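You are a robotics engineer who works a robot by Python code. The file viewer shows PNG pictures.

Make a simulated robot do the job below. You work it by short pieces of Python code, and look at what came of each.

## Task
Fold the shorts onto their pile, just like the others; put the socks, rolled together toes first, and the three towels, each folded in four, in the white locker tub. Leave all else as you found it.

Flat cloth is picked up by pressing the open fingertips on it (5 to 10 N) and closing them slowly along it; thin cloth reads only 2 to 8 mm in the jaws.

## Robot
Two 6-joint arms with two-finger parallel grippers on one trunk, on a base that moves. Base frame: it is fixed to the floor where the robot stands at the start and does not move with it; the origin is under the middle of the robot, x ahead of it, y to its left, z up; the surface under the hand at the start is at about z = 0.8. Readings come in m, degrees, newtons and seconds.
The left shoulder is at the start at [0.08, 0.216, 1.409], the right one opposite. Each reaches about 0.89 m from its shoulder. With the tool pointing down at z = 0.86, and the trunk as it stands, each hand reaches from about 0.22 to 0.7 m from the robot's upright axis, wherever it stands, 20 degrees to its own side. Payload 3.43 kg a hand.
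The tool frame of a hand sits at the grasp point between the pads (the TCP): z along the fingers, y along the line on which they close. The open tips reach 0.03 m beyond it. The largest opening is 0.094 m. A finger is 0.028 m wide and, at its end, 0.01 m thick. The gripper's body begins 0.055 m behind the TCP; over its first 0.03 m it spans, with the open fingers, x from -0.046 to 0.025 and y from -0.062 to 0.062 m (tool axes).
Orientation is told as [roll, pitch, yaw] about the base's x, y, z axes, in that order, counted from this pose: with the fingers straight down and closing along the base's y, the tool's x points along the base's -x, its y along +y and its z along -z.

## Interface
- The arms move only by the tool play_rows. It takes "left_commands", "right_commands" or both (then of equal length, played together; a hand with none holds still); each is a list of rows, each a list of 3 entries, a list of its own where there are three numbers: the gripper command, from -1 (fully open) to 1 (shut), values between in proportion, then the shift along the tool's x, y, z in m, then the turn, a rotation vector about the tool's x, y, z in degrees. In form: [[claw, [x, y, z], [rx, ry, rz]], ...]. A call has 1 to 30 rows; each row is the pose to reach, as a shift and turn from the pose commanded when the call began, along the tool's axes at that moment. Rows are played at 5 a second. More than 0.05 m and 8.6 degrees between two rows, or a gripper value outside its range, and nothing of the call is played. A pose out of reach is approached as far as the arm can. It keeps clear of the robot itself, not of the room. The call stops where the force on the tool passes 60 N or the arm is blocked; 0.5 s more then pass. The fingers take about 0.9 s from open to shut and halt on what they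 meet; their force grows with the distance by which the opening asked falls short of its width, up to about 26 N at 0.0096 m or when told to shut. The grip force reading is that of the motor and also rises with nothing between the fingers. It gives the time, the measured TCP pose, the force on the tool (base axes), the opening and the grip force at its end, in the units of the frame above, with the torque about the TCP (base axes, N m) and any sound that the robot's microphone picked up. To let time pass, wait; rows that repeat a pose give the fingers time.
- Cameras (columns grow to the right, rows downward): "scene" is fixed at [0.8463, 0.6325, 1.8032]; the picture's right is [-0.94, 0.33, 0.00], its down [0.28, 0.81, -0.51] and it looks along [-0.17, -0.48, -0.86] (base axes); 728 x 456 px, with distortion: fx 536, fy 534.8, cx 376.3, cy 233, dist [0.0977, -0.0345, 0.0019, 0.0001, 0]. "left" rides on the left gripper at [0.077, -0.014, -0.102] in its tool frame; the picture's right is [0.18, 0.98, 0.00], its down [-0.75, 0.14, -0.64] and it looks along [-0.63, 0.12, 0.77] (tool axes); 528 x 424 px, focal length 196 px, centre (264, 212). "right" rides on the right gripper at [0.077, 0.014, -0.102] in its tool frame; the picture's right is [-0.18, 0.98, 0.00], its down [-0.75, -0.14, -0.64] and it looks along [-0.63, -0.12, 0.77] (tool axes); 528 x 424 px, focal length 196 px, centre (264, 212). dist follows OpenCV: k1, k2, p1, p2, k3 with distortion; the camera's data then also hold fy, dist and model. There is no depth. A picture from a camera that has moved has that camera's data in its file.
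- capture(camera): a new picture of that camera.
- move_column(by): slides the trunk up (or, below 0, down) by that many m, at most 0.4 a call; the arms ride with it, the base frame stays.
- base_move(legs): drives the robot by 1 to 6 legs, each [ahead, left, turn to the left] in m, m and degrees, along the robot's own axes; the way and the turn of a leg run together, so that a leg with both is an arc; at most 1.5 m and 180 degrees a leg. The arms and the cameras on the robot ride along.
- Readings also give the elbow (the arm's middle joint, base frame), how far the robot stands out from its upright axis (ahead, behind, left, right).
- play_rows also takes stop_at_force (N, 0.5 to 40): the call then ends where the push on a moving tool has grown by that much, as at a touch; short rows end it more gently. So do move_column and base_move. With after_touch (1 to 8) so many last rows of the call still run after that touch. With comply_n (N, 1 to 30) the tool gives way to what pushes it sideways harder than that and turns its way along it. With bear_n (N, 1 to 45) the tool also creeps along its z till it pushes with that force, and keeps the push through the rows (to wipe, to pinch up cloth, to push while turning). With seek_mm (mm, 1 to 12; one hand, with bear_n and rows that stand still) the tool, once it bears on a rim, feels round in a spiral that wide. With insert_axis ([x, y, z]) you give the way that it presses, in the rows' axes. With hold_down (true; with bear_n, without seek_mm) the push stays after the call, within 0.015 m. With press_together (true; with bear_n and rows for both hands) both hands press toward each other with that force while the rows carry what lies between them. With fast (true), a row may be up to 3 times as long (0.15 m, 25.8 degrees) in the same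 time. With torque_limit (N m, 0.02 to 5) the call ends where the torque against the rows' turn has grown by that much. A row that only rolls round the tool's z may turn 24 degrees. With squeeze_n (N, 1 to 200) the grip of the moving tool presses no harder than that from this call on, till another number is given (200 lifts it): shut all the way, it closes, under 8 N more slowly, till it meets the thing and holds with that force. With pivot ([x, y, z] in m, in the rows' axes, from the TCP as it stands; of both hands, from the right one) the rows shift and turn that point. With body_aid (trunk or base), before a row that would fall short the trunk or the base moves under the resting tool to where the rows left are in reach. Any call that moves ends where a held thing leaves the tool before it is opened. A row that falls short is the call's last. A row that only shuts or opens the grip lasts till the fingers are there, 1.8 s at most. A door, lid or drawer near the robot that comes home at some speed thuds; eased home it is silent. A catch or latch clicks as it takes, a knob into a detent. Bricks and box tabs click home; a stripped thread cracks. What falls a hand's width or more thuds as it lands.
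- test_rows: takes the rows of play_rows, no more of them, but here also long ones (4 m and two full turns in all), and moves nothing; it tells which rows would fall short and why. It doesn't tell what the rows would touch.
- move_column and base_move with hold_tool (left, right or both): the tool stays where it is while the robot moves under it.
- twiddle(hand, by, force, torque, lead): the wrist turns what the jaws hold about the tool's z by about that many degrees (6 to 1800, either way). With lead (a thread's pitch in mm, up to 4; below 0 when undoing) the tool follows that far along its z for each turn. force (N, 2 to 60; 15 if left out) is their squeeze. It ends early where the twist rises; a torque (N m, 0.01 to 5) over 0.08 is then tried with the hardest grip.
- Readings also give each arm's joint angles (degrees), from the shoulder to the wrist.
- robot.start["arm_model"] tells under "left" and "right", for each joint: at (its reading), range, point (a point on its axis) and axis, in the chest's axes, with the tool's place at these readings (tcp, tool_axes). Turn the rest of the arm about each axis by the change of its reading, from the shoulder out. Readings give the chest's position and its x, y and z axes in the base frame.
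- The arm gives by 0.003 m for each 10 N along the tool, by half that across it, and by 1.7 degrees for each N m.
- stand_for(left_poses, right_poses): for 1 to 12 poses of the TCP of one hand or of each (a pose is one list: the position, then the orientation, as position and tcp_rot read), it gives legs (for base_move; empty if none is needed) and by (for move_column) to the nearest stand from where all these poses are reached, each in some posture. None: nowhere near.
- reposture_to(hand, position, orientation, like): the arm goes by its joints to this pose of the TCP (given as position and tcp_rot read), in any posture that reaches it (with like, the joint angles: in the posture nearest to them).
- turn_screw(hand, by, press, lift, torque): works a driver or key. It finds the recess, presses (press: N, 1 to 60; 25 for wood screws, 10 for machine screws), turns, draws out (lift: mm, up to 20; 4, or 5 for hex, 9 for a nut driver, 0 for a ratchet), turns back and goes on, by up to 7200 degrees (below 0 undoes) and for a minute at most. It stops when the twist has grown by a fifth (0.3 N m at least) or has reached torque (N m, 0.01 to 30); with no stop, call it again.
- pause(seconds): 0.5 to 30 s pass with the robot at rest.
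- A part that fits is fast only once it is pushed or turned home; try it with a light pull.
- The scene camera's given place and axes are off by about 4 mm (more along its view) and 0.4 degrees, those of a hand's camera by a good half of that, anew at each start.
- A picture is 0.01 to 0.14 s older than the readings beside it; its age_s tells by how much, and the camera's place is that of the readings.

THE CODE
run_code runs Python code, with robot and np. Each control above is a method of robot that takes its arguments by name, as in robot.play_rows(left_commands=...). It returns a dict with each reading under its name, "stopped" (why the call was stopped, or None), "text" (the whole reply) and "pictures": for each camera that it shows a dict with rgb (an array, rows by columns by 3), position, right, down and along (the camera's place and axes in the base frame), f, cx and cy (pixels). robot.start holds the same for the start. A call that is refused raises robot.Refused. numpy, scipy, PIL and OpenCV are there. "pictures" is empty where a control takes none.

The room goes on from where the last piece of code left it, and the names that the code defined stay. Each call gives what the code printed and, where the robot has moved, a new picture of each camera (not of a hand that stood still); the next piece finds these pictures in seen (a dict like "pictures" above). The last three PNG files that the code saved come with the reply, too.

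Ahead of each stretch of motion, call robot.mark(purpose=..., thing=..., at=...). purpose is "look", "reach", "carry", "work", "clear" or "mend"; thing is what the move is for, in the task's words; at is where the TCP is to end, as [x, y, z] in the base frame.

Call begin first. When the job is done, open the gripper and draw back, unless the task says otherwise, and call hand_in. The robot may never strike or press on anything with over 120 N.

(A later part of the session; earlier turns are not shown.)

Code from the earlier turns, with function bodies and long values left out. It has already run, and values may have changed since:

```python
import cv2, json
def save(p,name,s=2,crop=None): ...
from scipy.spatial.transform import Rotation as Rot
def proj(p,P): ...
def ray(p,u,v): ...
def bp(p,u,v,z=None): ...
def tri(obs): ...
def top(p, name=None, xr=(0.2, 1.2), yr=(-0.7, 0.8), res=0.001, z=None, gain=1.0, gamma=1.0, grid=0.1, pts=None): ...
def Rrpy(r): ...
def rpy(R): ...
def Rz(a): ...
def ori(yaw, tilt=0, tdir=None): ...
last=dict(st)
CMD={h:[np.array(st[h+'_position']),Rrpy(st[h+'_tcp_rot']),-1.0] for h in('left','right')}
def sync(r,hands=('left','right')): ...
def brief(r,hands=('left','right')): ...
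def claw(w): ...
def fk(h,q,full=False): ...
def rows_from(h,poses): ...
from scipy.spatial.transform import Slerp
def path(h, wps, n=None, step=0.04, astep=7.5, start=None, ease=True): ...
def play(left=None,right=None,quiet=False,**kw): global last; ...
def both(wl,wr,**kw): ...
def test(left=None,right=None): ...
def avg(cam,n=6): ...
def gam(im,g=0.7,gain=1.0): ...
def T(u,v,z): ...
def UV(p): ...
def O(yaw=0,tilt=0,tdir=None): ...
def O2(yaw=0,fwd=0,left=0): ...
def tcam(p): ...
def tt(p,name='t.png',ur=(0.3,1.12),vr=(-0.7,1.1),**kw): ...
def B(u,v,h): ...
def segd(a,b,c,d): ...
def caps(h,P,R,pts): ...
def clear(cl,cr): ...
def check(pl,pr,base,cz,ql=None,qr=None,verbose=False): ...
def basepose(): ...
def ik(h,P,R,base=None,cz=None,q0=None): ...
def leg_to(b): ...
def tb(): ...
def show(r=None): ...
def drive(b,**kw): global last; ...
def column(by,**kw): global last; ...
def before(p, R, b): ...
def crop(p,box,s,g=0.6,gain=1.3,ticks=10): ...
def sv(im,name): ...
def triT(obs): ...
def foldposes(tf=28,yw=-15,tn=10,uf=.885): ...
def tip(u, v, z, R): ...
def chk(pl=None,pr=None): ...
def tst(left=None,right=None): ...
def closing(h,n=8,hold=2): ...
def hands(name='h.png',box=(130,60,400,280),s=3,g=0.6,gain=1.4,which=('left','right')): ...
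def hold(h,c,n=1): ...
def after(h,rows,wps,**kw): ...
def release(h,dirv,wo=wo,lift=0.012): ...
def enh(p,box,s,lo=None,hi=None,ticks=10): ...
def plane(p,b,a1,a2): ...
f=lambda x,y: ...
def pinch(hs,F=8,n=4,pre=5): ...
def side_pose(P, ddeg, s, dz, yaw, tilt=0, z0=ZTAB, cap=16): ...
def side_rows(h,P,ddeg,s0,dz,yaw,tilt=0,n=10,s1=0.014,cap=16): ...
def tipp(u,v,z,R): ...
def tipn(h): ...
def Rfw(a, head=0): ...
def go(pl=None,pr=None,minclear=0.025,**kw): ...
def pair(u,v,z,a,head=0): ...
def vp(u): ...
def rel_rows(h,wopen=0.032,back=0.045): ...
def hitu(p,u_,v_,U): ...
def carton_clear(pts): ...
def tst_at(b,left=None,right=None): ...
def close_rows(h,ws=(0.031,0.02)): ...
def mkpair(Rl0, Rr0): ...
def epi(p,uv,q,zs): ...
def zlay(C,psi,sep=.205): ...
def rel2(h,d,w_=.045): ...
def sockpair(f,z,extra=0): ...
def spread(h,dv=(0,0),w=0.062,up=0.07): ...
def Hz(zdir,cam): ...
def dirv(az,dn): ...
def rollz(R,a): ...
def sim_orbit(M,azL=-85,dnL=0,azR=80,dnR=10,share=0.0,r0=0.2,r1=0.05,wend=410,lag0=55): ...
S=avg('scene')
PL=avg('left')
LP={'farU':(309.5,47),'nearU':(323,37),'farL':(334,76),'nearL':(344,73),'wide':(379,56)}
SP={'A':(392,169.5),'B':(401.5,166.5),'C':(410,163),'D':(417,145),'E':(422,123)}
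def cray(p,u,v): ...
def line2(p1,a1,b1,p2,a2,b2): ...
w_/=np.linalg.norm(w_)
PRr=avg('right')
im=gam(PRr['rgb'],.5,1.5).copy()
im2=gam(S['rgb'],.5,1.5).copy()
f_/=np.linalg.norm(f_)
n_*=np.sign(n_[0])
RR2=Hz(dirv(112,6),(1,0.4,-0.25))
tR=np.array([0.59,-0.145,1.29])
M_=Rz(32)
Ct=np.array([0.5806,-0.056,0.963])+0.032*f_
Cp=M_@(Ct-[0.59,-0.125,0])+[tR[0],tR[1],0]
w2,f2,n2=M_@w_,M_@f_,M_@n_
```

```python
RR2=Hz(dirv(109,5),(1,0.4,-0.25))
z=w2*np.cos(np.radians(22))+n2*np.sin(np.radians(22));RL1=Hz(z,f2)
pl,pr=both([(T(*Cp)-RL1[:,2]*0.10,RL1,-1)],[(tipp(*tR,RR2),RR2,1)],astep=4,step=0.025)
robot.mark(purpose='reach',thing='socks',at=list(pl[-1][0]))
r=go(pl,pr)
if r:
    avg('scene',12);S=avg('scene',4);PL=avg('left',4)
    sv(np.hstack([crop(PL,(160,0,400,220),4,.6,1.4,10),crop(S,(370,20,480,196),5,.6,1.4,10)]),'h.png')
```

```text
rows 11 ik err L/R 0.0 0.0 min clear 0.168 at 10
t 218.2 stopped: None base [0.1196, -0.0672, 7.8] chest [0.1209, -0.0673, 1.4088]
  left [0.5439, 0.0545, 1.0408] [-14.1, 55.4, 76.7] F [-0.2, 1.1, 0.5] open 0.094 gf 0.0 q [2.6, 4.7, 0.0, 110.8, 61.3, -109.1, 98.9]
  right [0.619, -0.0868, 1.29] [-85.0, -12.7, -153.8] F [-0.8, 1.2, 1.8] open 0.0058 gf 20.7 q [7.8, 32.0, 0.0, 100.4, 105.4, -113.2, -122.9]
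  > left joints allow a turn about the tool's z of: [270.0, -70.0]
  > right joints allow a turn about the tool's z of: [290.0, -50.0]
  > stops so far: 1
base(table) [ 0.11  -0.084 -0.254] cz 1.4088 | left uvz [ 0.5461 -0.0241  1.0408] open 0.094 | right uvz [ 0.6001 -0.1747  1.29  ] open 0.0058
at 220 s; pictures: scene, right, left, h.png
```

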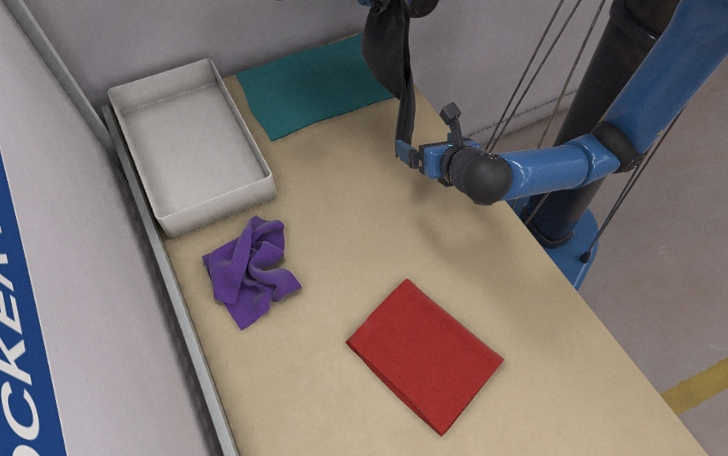

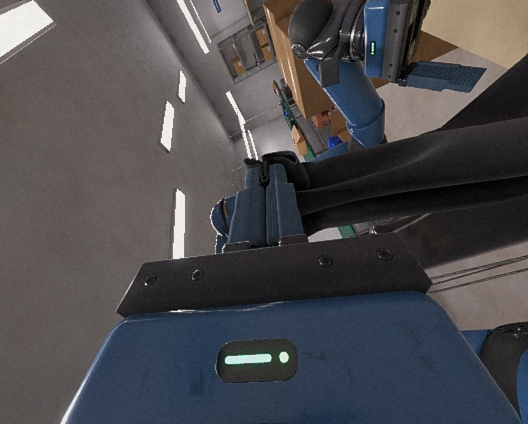

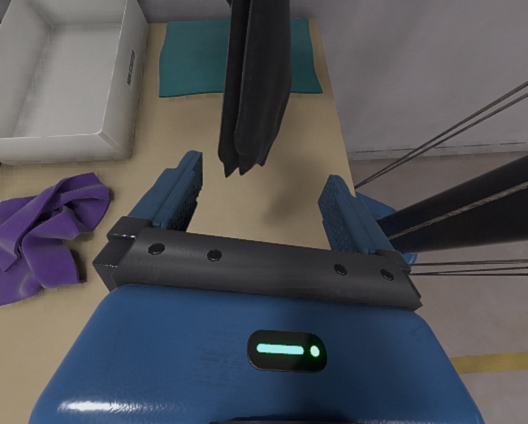

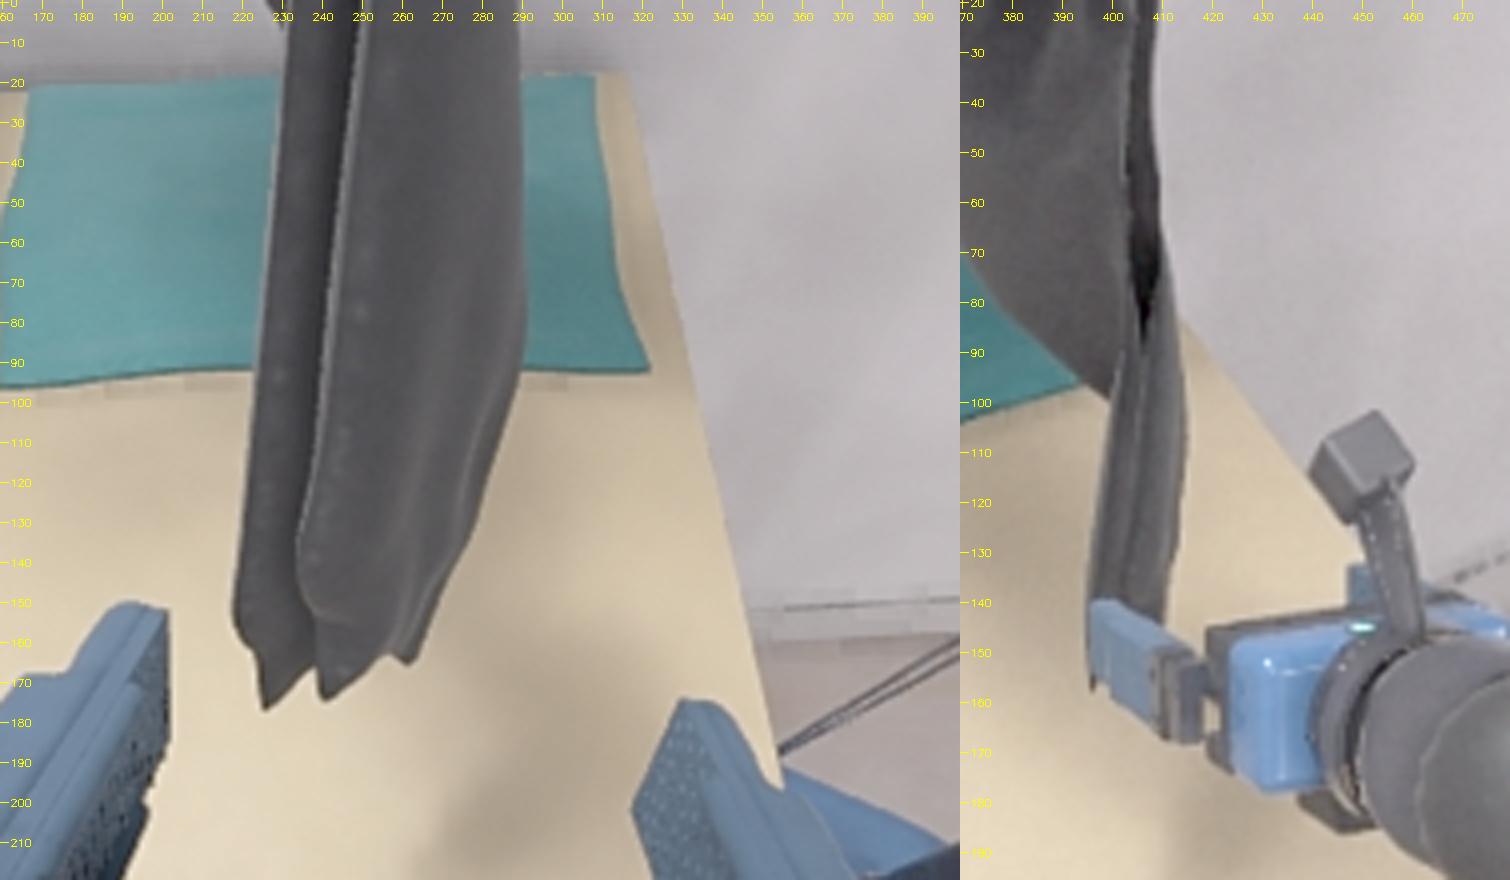

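```python
fu,e=triT([(PL,226,176.5),(S,396,157.5)]);print(fu,e)
dz=fu[2]-0.9656
pts={'farU':fu,'nearU':UV(bp(PL,241,174,0.980+dz)),'nearL':UV(bp(PL,262,165,0.958+dz)),'wideL':UV(bp(PL,278,132,0.975+dz))}
pL,RLc,_=CMD['left']
for k,X in pts.items(): print(k,X.round(3),(RLc.T@(T(*X)-pL)).round(3))
for nm,(x,y) in {'near instep wide':(234,138),'far instep wide':(218,152),'near instep up':(247,20),'near sole':(291,80)}.items():
    d=RLc.T@T(*cray(PL,x,y));o=RLc.T@(np.array(PL['position'])-pL)
    print(nm,[(o+d*(zz-o[2])/d[2]).round(3) for zz in(0.05,0.07,0.13)])
print('instep',line2(PL,(236,120),(247,20),S,(402,138),(407,90)).round(2),'sole',line2(PL,(278,132),(289,90),S,(411,140),(415,112)).round(2))
```

```text
[ 0.5821 -0.0806  0.9663] [0.0032, 0.0032]
farU [ 0.582 -0.081  0.966] [-0.043 -0.034  0.087]
nearU [ 0.565 -0.078  0.981] [-0.028 -0.02   0.078]
nearL [ 0.542 -0.1    0.959] [-0.03   0.002  0.11 ]
wideL [ 0.522 -0.131  0.976] [0.004 0.014 0.128]
near instep wide [array([ 0.017, -0.027,  0.05 ]), array([ 0.01 , -0.029,  0.07 ]), array([-0.012, -0.035,  0.13 ])]
far instep wide [array([ 0.004, -0.039,  0.05 ]), array([-0.005, -0.042,  0.07 ]), array([-0.033, -0.053,  0.13 ])]
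near instep up [array([ 0.083, -0.026,  0.05 ]), array([ 0.085, -0.028,  0.07 ]), array([ 0.089, -0.033,  0.13 ])]
near sole [array([0.061, 0.005, 0.05 ]), array([0.059, 0.008, 0.07 ]), array([0.055, 0.015, 0.13 ])]
instep [-0.23 -0.3   0.93] sole [-0.14 -0.13  0.98]
at 220 s; pictures: none, as the robot has not moved
```

```python
Cg=pL+RLc@np.array([-0.002,-0.014,0.098])
RL2=RLc@Rot.from_euler('y',13,degrees=True).as_matrix()
RL2=Rot.from_rotvec(RL2[:,0]*np.radians(-7)).as_matrix()@RL2
print(UV(RLc[:,2]).round(2),UV(RL2[:,2]).round(2))
Rmid=Slerp([0,1],Rot.from_matrix([RLc,RL2]))(0.35).as_matrix()
pl=path('left',[(Cg-Rmid[:,2]*0.075-RLc[:,1]*0.004,Rmid,-1),(Cg,RL2,-1)],step=0.018)
pl+=[(Cg,RL2,claw(x)) for x in(.078,.06,.045,.03,.018)]+[(Cg,RL2,1.0)]
robot.mark(purpose='reach',thing='socks',at=list(Cg))
r=go(pl,None,squeeze_n=20)
if r:
    S=avg('scene',4);PL=avg('left',4);PRr=avg('right',4)
    sv(np.hstack([crop(PL,(160,0,400,260),3.4,.6,1.4,10),crop(S,(350,20,480,196),5.025,.6,1.4,10)[:884]]),'h.png')
```

```text
[-0.07 -0.83 -0.55] [-0.23 -0.9  -0.37]
rows 12 ik err L/R 0.0 0.0 min clear 0.167 at 0
t 225.1 stopped: None base [0.1196, -0.0672, 7.8] chest [0.1206, -0.067, 1.4088]
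  left [0.5633, -0.0267, 0.987] [-14.2, 68.2, 68.5] F [-0.9, 1.0, 0.4] open 0.0085 gf 18.8 q [-7.2, 9.3, 0.0, 88.1, 69.7, -99.2, 88.8]
  > left joints allow a turn about the tool's z of: [260.0, -80.0]
  > stops so far: 1
base(table) [ 0.11  -0.084 -0.254] cz 1.4088 | left uvz [ 0.5536 -0.1073  0.987 ] open 0.0085 | right uvz [ 0.6    -0.1743  1.29  ] open 0.0058
at 225 s; pictures: scene, left, h.png
```

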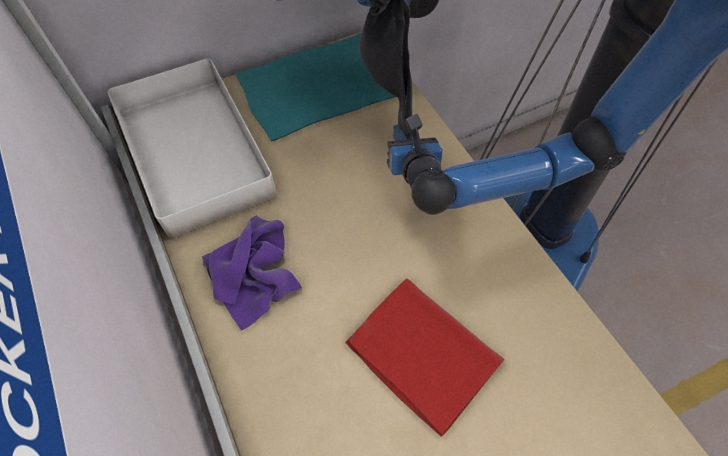

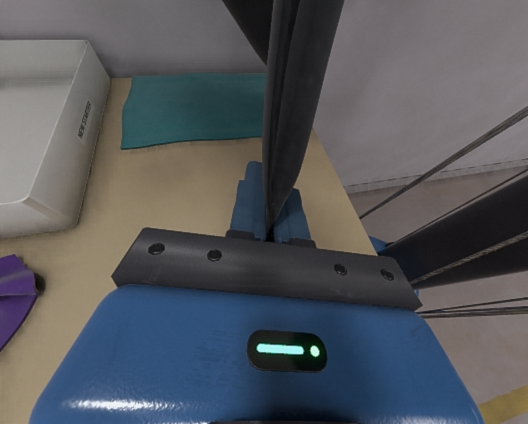

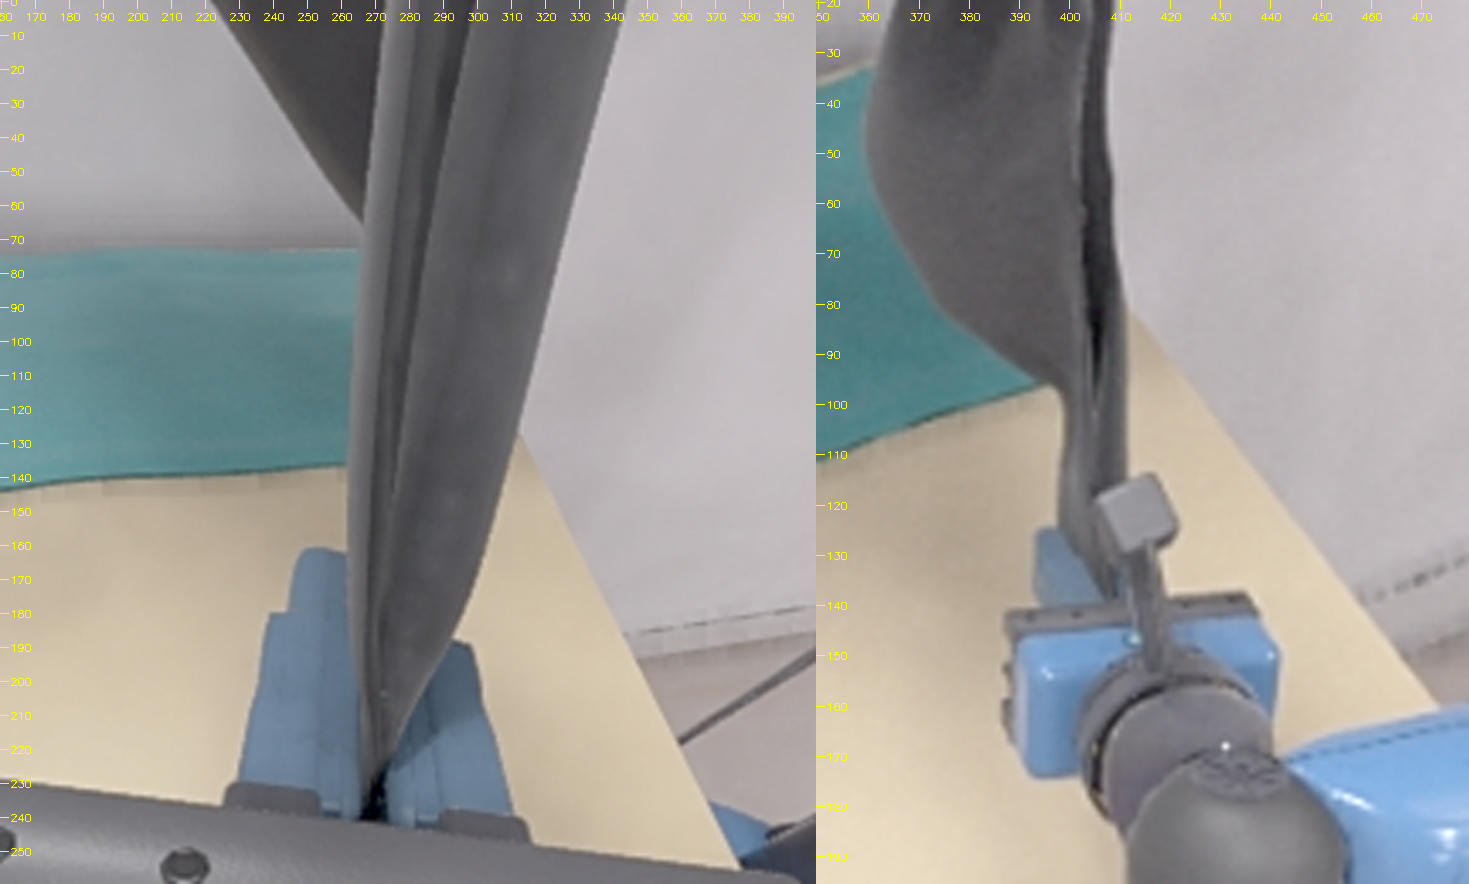

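```python
sv(np.hstack([crop(PRr,(240,0,528,260),3.4,.5,1.6,20),crop(PL,(230,130,330,260),6.8,.5,1.6,10)]),'h.png')
print(tipn('left'),tipn('right'))
```

```text
[ 0.5466 -0.1343  0.9762] [ 0.5903 -0.146   1.2875]
at 225 s; pictures: h.png
```

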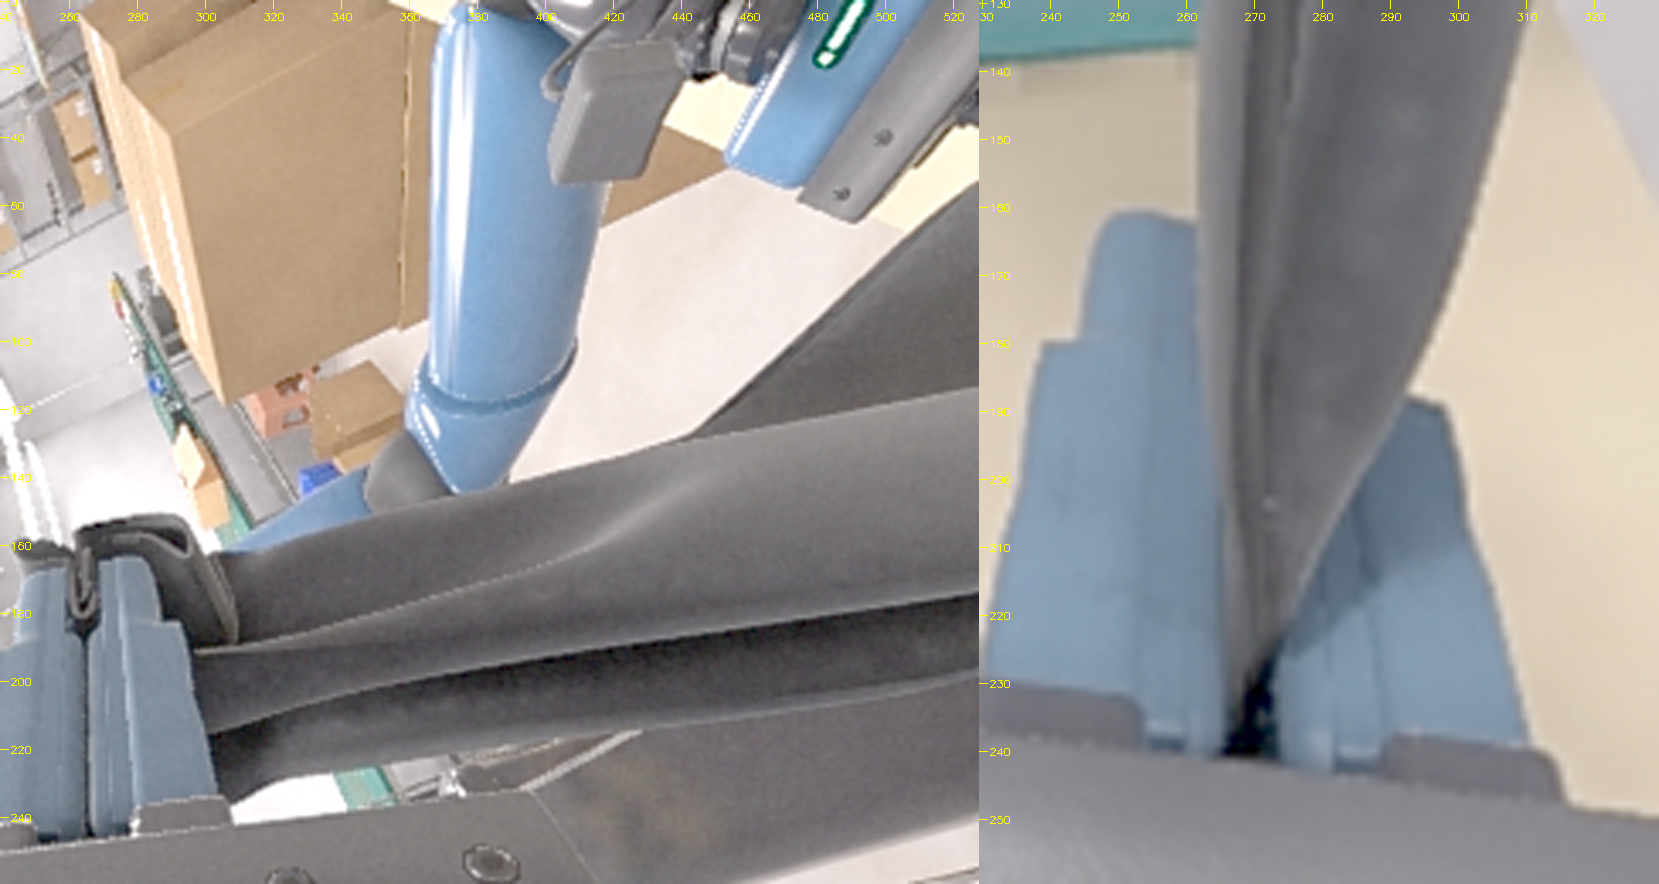

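```python
m_=dirv(-86,0);Mt=np.array([0.575,-0.125,1.115])
pL0,RLa,_=CMD['left'];RLb=Hz(m_,(0,0,1));pL1=tipp(*Mt,RLb)
pR0,RRa,_=CMD['right'];RRb=Hz(dirv(80,10),(1,0,-0.2))
tR0=pR0+0.03*RRa[:,2]
off0=tR0-pL0;D0=np.linalg.norm(off0)
TH1=272;n=36
sl=Slerp([0,1],Rot.from_matrix([RLa,RLb]));sr=Slerp([0,1],Rot.from_matrix([RRa,RRb]))
def consumed(th): return np.interp(th,[0,45,90,180,270,360],[0,0.006,0.019,0.055,0.090,0.127])
pl=[];pr=[]
for i in range(1,n+1):
    s=i/n;e=0.85*s+0.15*(0.5-0.5*np.cos(np.pi*s));k=min(1,s/0.45);k=0.5-0.5*np.cos(np.pi*k)
    th=TH1*e;R=rollz(sl(k).as_matrix(),th);p=pL0+(pL1-pL0)*e
    d=off0/D0*(1-k)+k*(np.array([0,0,1.])-T(*m_)*0.02);d/=np.linalg.norm(d)
    D=D0-consumed(th)-0.008*k
    Rr_=sr(k).as_matrix();pl.append((p,R,1.0));pr.append((p+d*D-0.03*Rr_[:,2],Rr_,1.0))
seq=[CMD['left']]+pl
print(D0,D,max(np.degrees(Rot.from_matrix(a[1].T@b[1]).magnitude()) for a,b in zip(seq,seq[1:])))
robot.mark(purpose='work',thing='socks',at=list(pl[-1][0]))
r=go(pl,pr)
def views(name='h.png',bl=(150,40,390,260),br=(150,40,390,260),bs=(340,0,480,150)):
    global S,PL,PRr
    S=avg('scene',4);PL=avg('left',4);PRr=avg('right',4)
    H=700;ims=[crop(p,b,H/(b[3]-b[1]),.5,1.5,20) for p,b in((PL,bl),(PRr,br),(S,bs))]
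    sv(np.hstack([i[:H-1] for i in ims]),name)
if r: views()
```

```text
0.3038153358828477 0.20499311366062548 8.200199374274467
NOT PLAYED: left hand would fall short: row 21, 22, 23, 24, 25, 26, 27, 28, 29, 30 (row 21: joint 6 at its end (1 is at the shoulder); short by 0.003 m and 97.0 degrees; another posture of the arm reaches the last pose; with body_aid the robot looks for a place from which the rows are in reach)
at 225 s; pictures: scene
```

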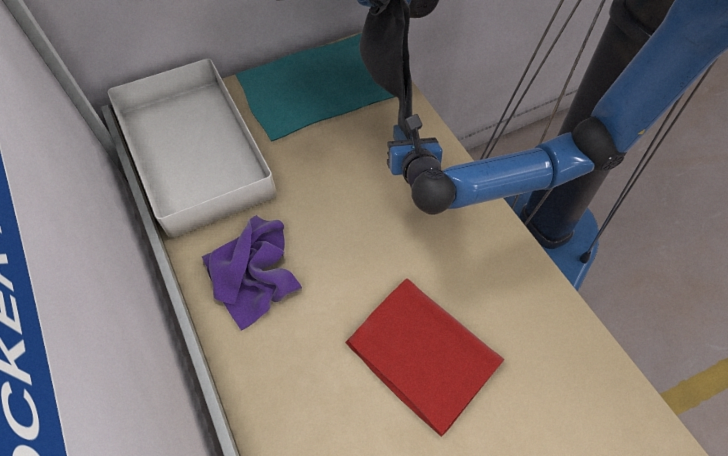

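```python
_rows_from=rows_from
def rows_from(h,P):
    rows=_rows_from(h,P);prev=np.zeros(3)
    for r_ in rows:
        v=np.array(r_[2],float);a=np.linalg.norm(v)
        if a>1e-6:
            c=[v,v-v/a*360,v+v/a*360];v=min(c,key=lambda x:np.linalg.norm(x-prev))
        r_[2]=[float(x) for x in v];prev=v
    return rows
print(tst(pl,pr));o=chk(pl,pr)
q=last['left_joint angles']
for x in pl: q,e,_=ik('left',x[0],x[1],q0=q)
print(q,e)
```

```text
every row is in reach
rows 36 ik err L/R 0.0 0.0 min clear 0.14 at 35
[  -3.2    3.     0.   105.5   87.6  -82.9 -163.3] 0.0
at 225 s; pictures: scene
```

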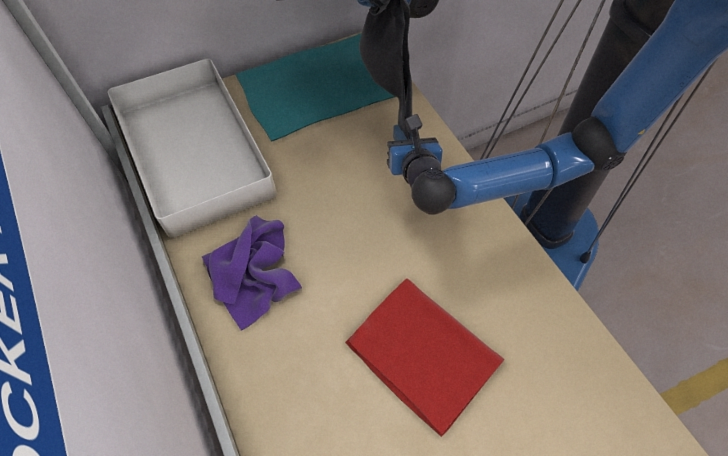

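```python
def views(name='h.png',bl=(150,40,390,260),br=(230,0,528,300),bs=(340,0,480,150)):
    global S,PL,PRr
    S=avg('scene',4);PL=avg('left',4);PRr=avg('right',4)
    H=600;ims=[crop(p,b,H/(b[3]-b[1]),.5,1.5,20) for p,b in((PL,bl),(PRr,br),(S,bs))]
    sv(np.hstack([i[:H-1] for i in ims]),name)
robot.mark(purpose='work',thing='socks',at=list(pl[-1][0]))
PLs,PRs=pl,pr
r=play(PLs[:18],PRs[:18]);views()
```

```text
t 229.4 stopped: None base [0.1196, -0.0672, 7.8] chest [0.1206, -0.067, 1.4088]
  left [0.5715, -0.0187, 1.0492] [-90.5, -46.1, 12.9] F [-1.0, 0.0, -0.1] open 0.0085 gf 19.7 q [-4.2, 0.2, 0.0, 96.7, 89.3, -81.3, -39.2]
  right [0.5702, -0.0453, 1.314] [-79.9, -9.6, 177.0] F [-1.3, 0.6, 1.8] open 0.0058 gf 20.7 q [4.2, 20.4, 0.0, 133.0, 81.0, -96.6, -106.9]
  > left joints allow a turn about the tool's z of: [130.0, -210.0]
  > right joints allow a turn about the tool's z of: [280.0, -60.0]
  > stops so far: 1
at 230 s; pictures: scene, right, left, h.png
```

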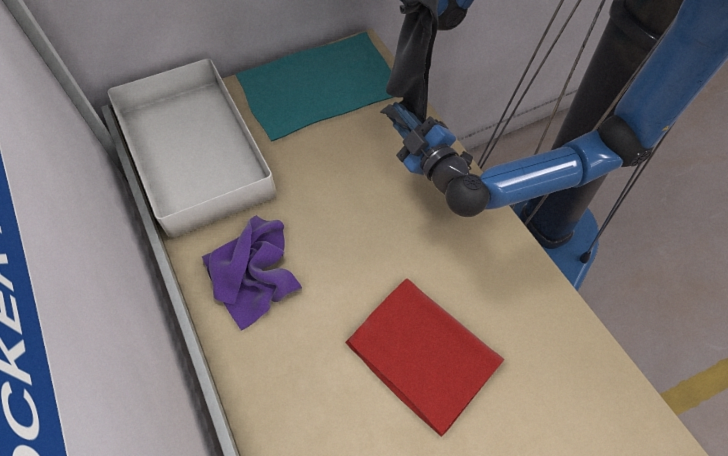

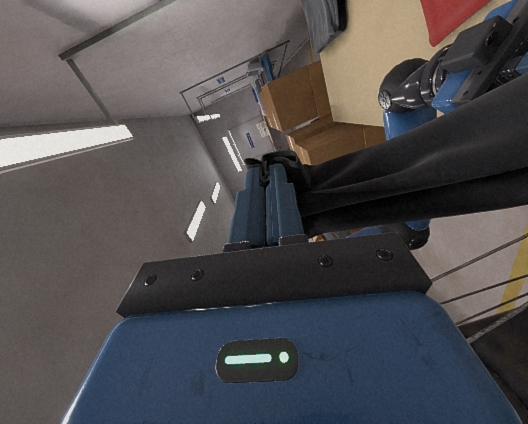

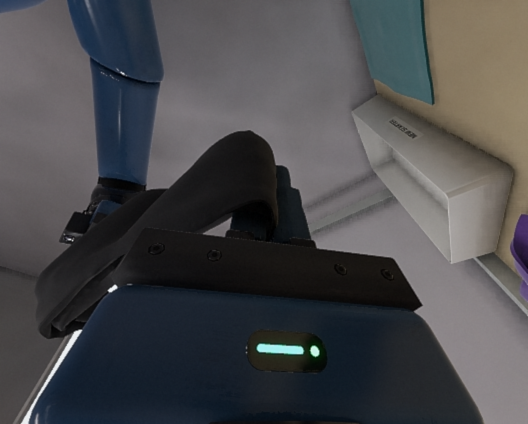

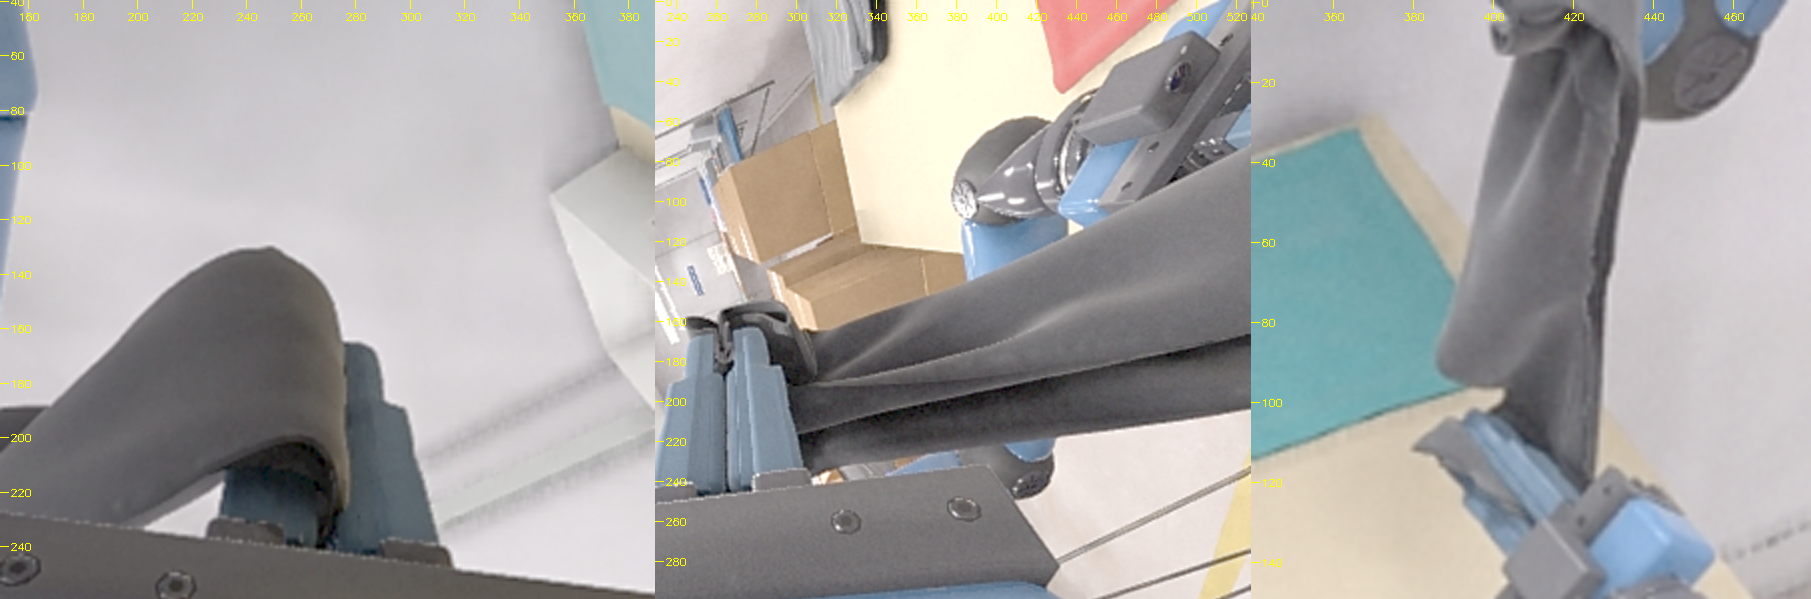

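```python
pl=PLs[18:];pr=[(p+(-T(*m_)*0.014+np.array([0,0,0.003]))*min(1,(i+1)/8),R,c) for i,(p,R,c) in enumerate(PRs[18:])]
robot.mark(purpose='work',thing='socks',at=list(pl[-1][0]))
r=go(pl,pr);views()
```

```text
rows 18 ik err L/R 0.0 0.0 min clear 0.139 at 17
t 233.9 stopped: None base [0.1196, -0.0671, 7.8] chest [0.1206, -0.067, 1.4088]
  left [0.5806, -0.0103, 1.1117] [90.2, 2.0, -167.8] F [0.1, 0.8, -0.5] open 0.0087 gf 20.1 q [-2.9, 2.9, 0.0, 105.0, 88.0, -83.1, -164.0]
  right [0.5765, -0.0252, 1.3256] [-79.9, -9.6, 177.0] F [-1.6, 0.8, 0.7] open 0.0058 gf 21.4 q [0.9, 23.0, 0.0, 131.7, 78.2, -95.5, -105.4]
  > left joints allow a turn about the tool's z of: [0.0, -330.0]
  > right joints allow a turn about the tool's z of: [270.0, -60.0]
  > stops so far: 1
base(table) [ 0.11  -0.084 -0.254] cz 1.4088 | left uvz [ 0.5731 -0.0935  1.1117] open 0.0087 | right uvz [ 0.5669 -0.1077  1.3256] open 0.0058
at 234 s; pictures: scene, right, left, h.png
```

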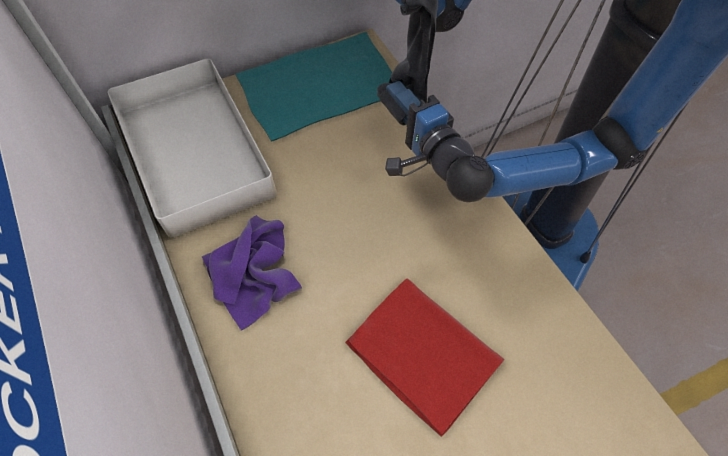

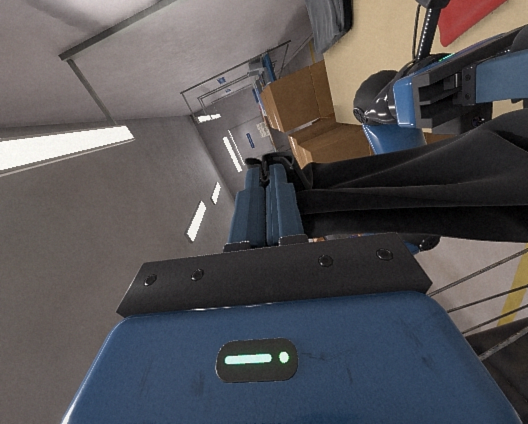

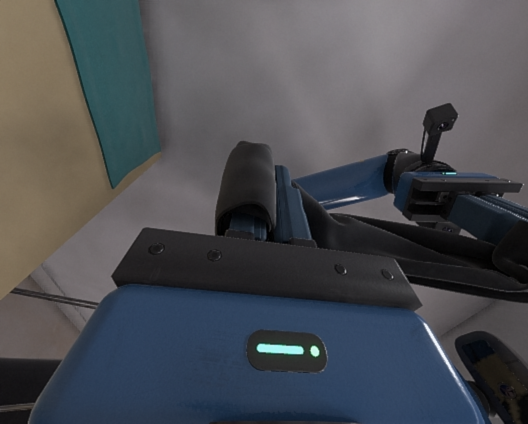

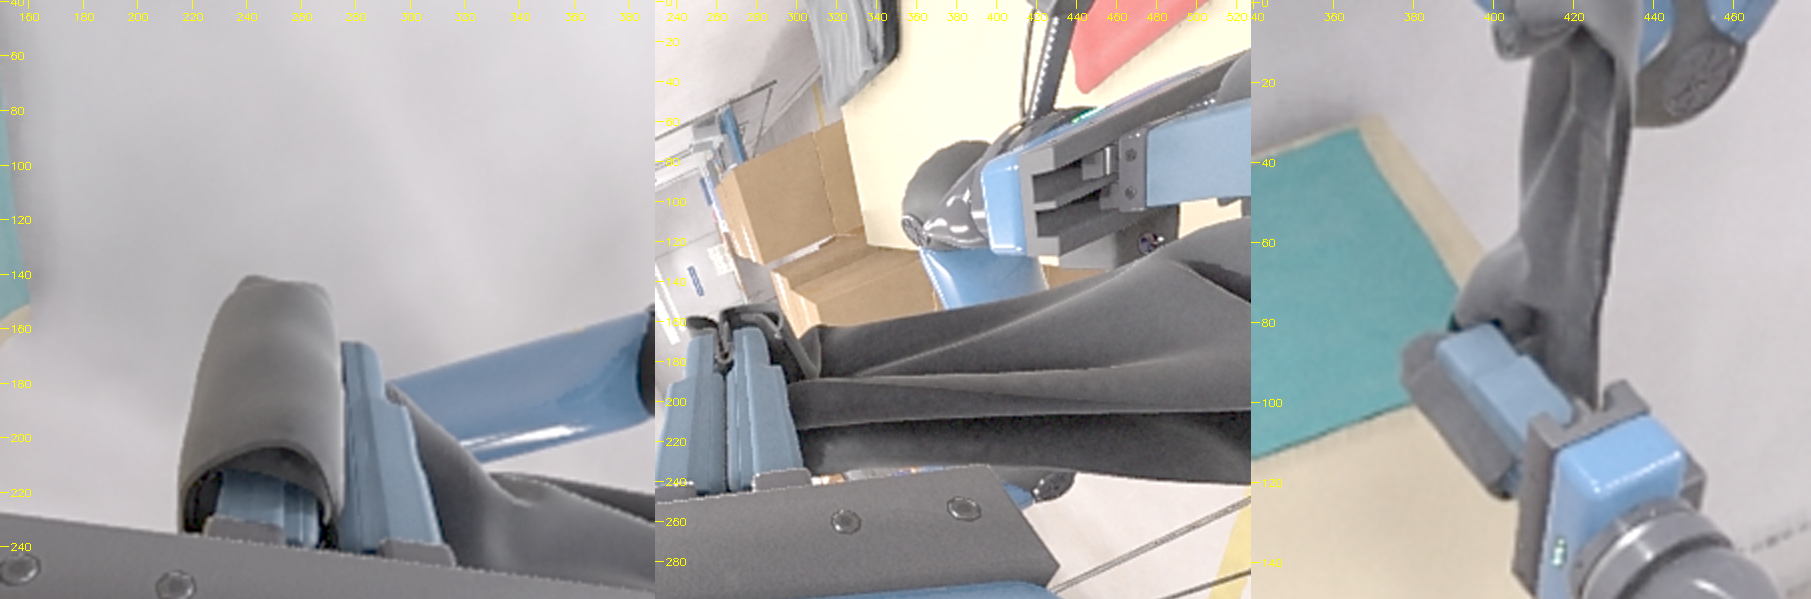

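```python
pM=UV(CMD['left'][0]);e3=np.array([0,0,1.]);e1=np.cross(e3,m_)
t0=UV(CMD['right'][0]+0.03*CMD['right'][1][:,2])-pM
print(t0@e3,t0@e1,t0@m_)
def orb(w,D,lat,nat,azR=80,dnR=10):
    d=e3*np.cos(np.radians(w))+e1*np.sin(np.radians(w))
    ex=-(e3*np.cos(np.radians(nat))+e1*np.sin(np.radians(nat)))
    R=Hz(dirv(azR,dnR),-ex);return (tipp(*(pM+d*D+m_*lat),R),R,1.0)
def Dw(w): return np.interp(w,[0,90,180,270,360,400],[0.208,0.178,0.143,0.106,0.069,0.056])
def natw(w): return 101+w*0.75
n=21;pr=[]
for i in range(1,n+1):
    s=i/n;w=200*(0.75*s+0.25*(0.5-0.5*np.cos(np.pi*s)))
    pr.append(orb(w,Dw(w),-0.019,natw(w)))
seq=[CMD['right']]+pr
print(max(np.degrees(Rot.from_matrix(a[1].T@b[1]).magnitude()) for a,b in zip(seq,seq[1:])),max(np.linalg.norm(a[0]-b[0]) for a,b in zip(seq,seq[1:])))
robot.mark(purpose='work',thing='socks',at=list(pr[-1][0]))
r=go(None,pr)
if r: views(bl=(80,100,340,300),bs=(340,40,480,190))
```

```text
0.20795212733338175 1.1622468454216802e-16 -0.018099042546667603
8.169124564905893 0.03414427161886697
rows 21 ik err L/R 0.0 0.0 min clear 0.059 at 15
t 239.1 stopped: None base [0.1196, -0.0671, 7.8] chest [0.1209, -0.067, 1.4088]
  right [0.5309, -0.033, 0.9909] [79.2, -21.0, 2.3] F [0.6, 2.1, 2.2] open 0.0054 gf 20.8 q [1.3, -9.2, 0.0, 102.6, 79.4, -82.5, -16.5]
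  > right joints allow a turn about the tool's z of: [180.0, -150.0]
  > stops so far: 1
base(table) [ 0.11  -0.084 -0.254] cz 1.4088 | left uvz [ 0.5733 -0.0934  1.1114] open 0.0085 | right uvz [ 0.5207 -0.1088  0.9909] open 0.0054
at 239 s; pictures: scene, right, h.png
```

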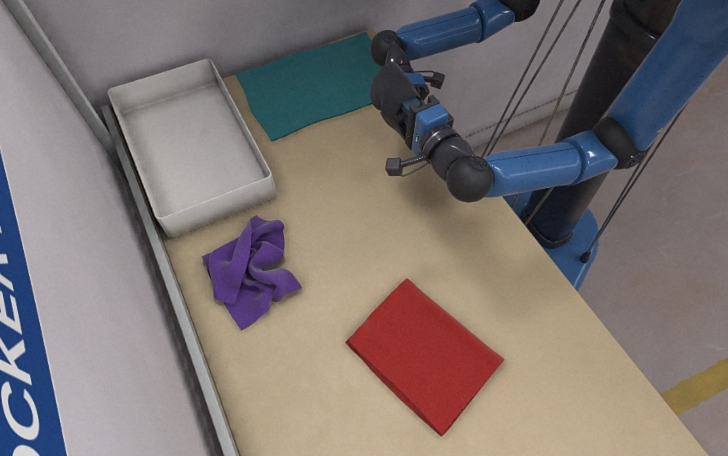

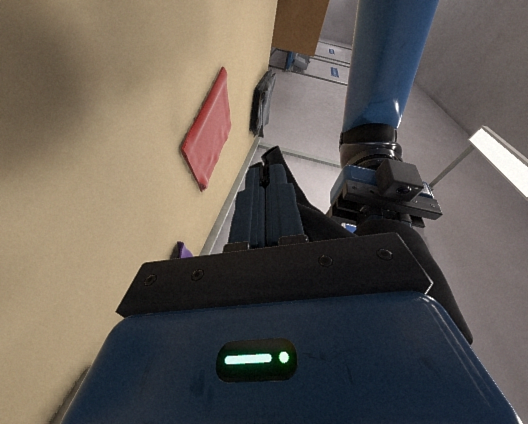

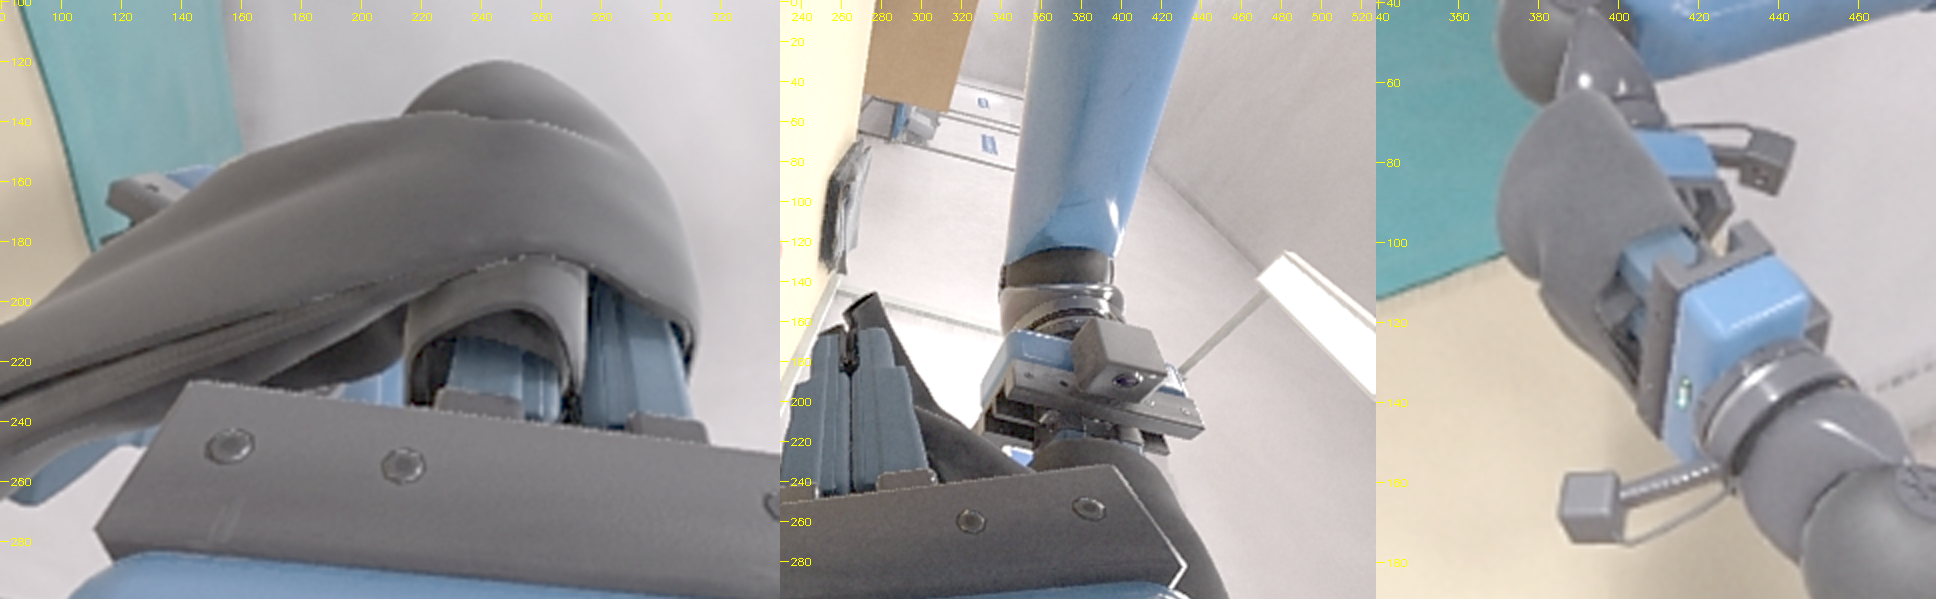

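```python
n=20;pr=[]
for i in range(1,n+1):
    s=i/n;w=200+185*(0.75*s+0.25*(0.5-0.5*np.cos(np.pi*s)))
    pr.append(orb(w,Dw(w)-0.002*s,-0.019+0.010*s,natw(w),80+3*s,10-4*s))
seq=[CMD['right']]+pr
print(max(np.degrees(Rot.from_matrix(a[1].T@b[1]).magnitude()) for a,b in zip(seq,seq[1:])),max(np.linalg.norm(a[0]-b[0]) for a,b in zip(seq,seq[1:])))
robot.mark(purpose='work',thing='socks',at=list(pr[-1][0]))
r=go(None,pr,minclear=0.0)
if r: views(bl=(150,60,400,280),br=(120,60,400,300),bs=(340,10,480,160))
```

```text
8.173547715587254 0.019783987542731123
rows 20 ik err L/R 0.0 0.0 min clear 0.009 at 19
t 243.7 stopped: None base [0.1196, -0.0671, 7.8] chest [0.1207, -0.067, 1.4088]
  right [0.6014, -0.0289, 1.1684] [-77.7, 59.3, -166.8] F [-13.0, -1.0, -1.3] open 0.0058 gf 21.1 q [2.5, 8.9, 0.0, 112.6, 83.1, -90.8, 151.7]
  > right joints allow a turn about the tool's z of: [20.0, -320.0]
  > stops so far: 1
base(table) [ 0.11  -0.084 -0.254] cz 1.4088 | left uvz [ 0.5769 -0.093   1.1135] open 0.0083 | right uvz [ 0.591  -0.1149  1.1684] open 0.0058
at 247 s; pictures: scene, right, left, h.png
```

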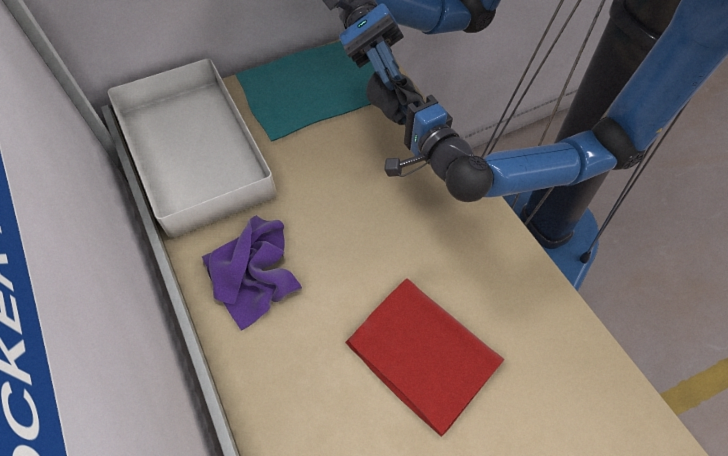

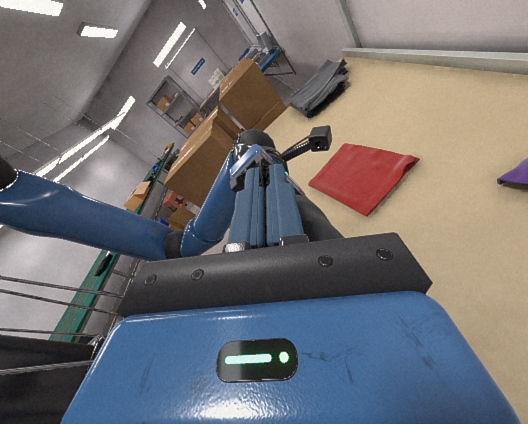

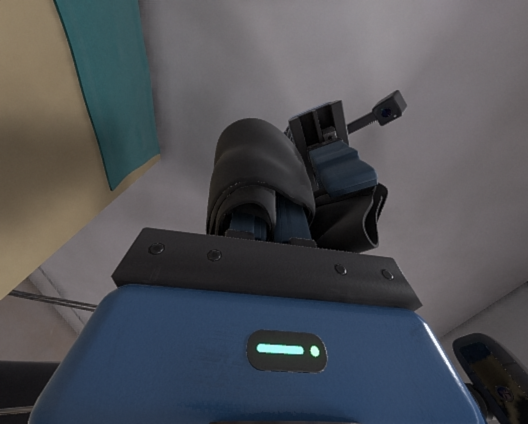

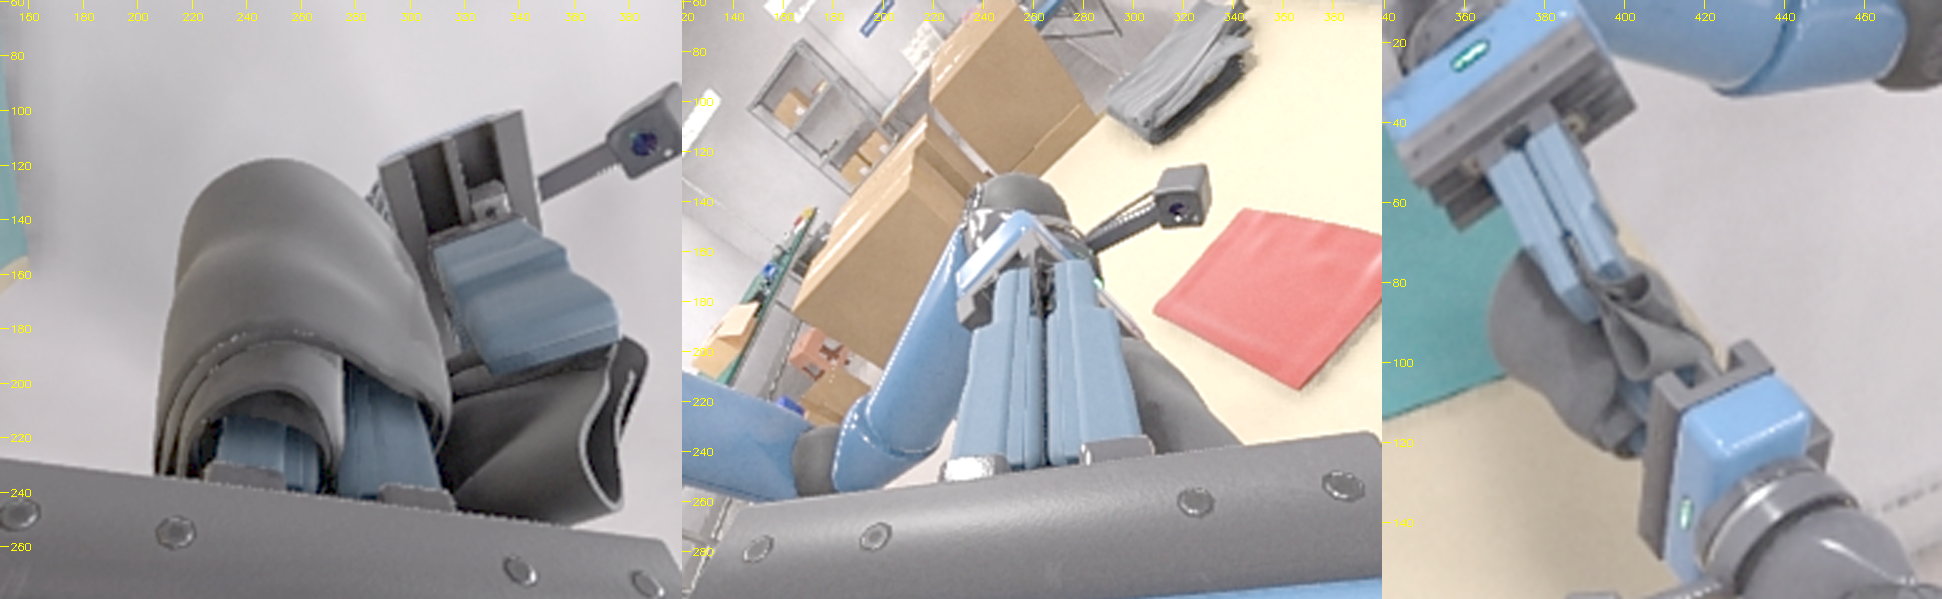

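```python
p,R,c=CMD['right'];ex=T(-0.75,0,-0.45)
pr=[(p+ex*0.005,R,1.0),(p+ex*0.007,R,claw(.02)),(p+ex*0.007,R,claw(.03)),(p+ex*0.007,R,claw(.03))]
p1=pr[-1][0]
Rr2=Hz(dirv(88,25),(0.35,0,1))
pr=after('right',pr,[(p1-R[:,2]*0.04+T(0.004,0,0.006),R,claw(.035)),(p1-R[:,2]*0.105+T(-0.005,0,0.01),Rr2,claw(.07))],step=0.02)
pl0,Rl0,_=CMD['left']
k=len(pr)-6
pl=[(pl0,Rl0,1.0)]*6+[(pl0,rollz(Rl0,-45*(i+1)/k),1.0) for i in range(k)]
print(k)
robot.mark(purpose='work',thing='socks',at=list(pr[-1][0]))
r=go(pl,pr,minclear=0.0)
if r: views(bl=(150,60,400,280),br=(140,40,400,260),bs=(340,10,480,160))
```

```text
4
NOT PLAYED: right hand would fall short: row 10 (row 10: joint 5 at its end (1 is at the shoulder); short by 0.005 m and 1.0 degrees; the last pose is in reach with the trunk moved by 0.05 m; with body_aid the robot looks for a place from which the rows are in reach)
at 248 s; pictures: scene
```

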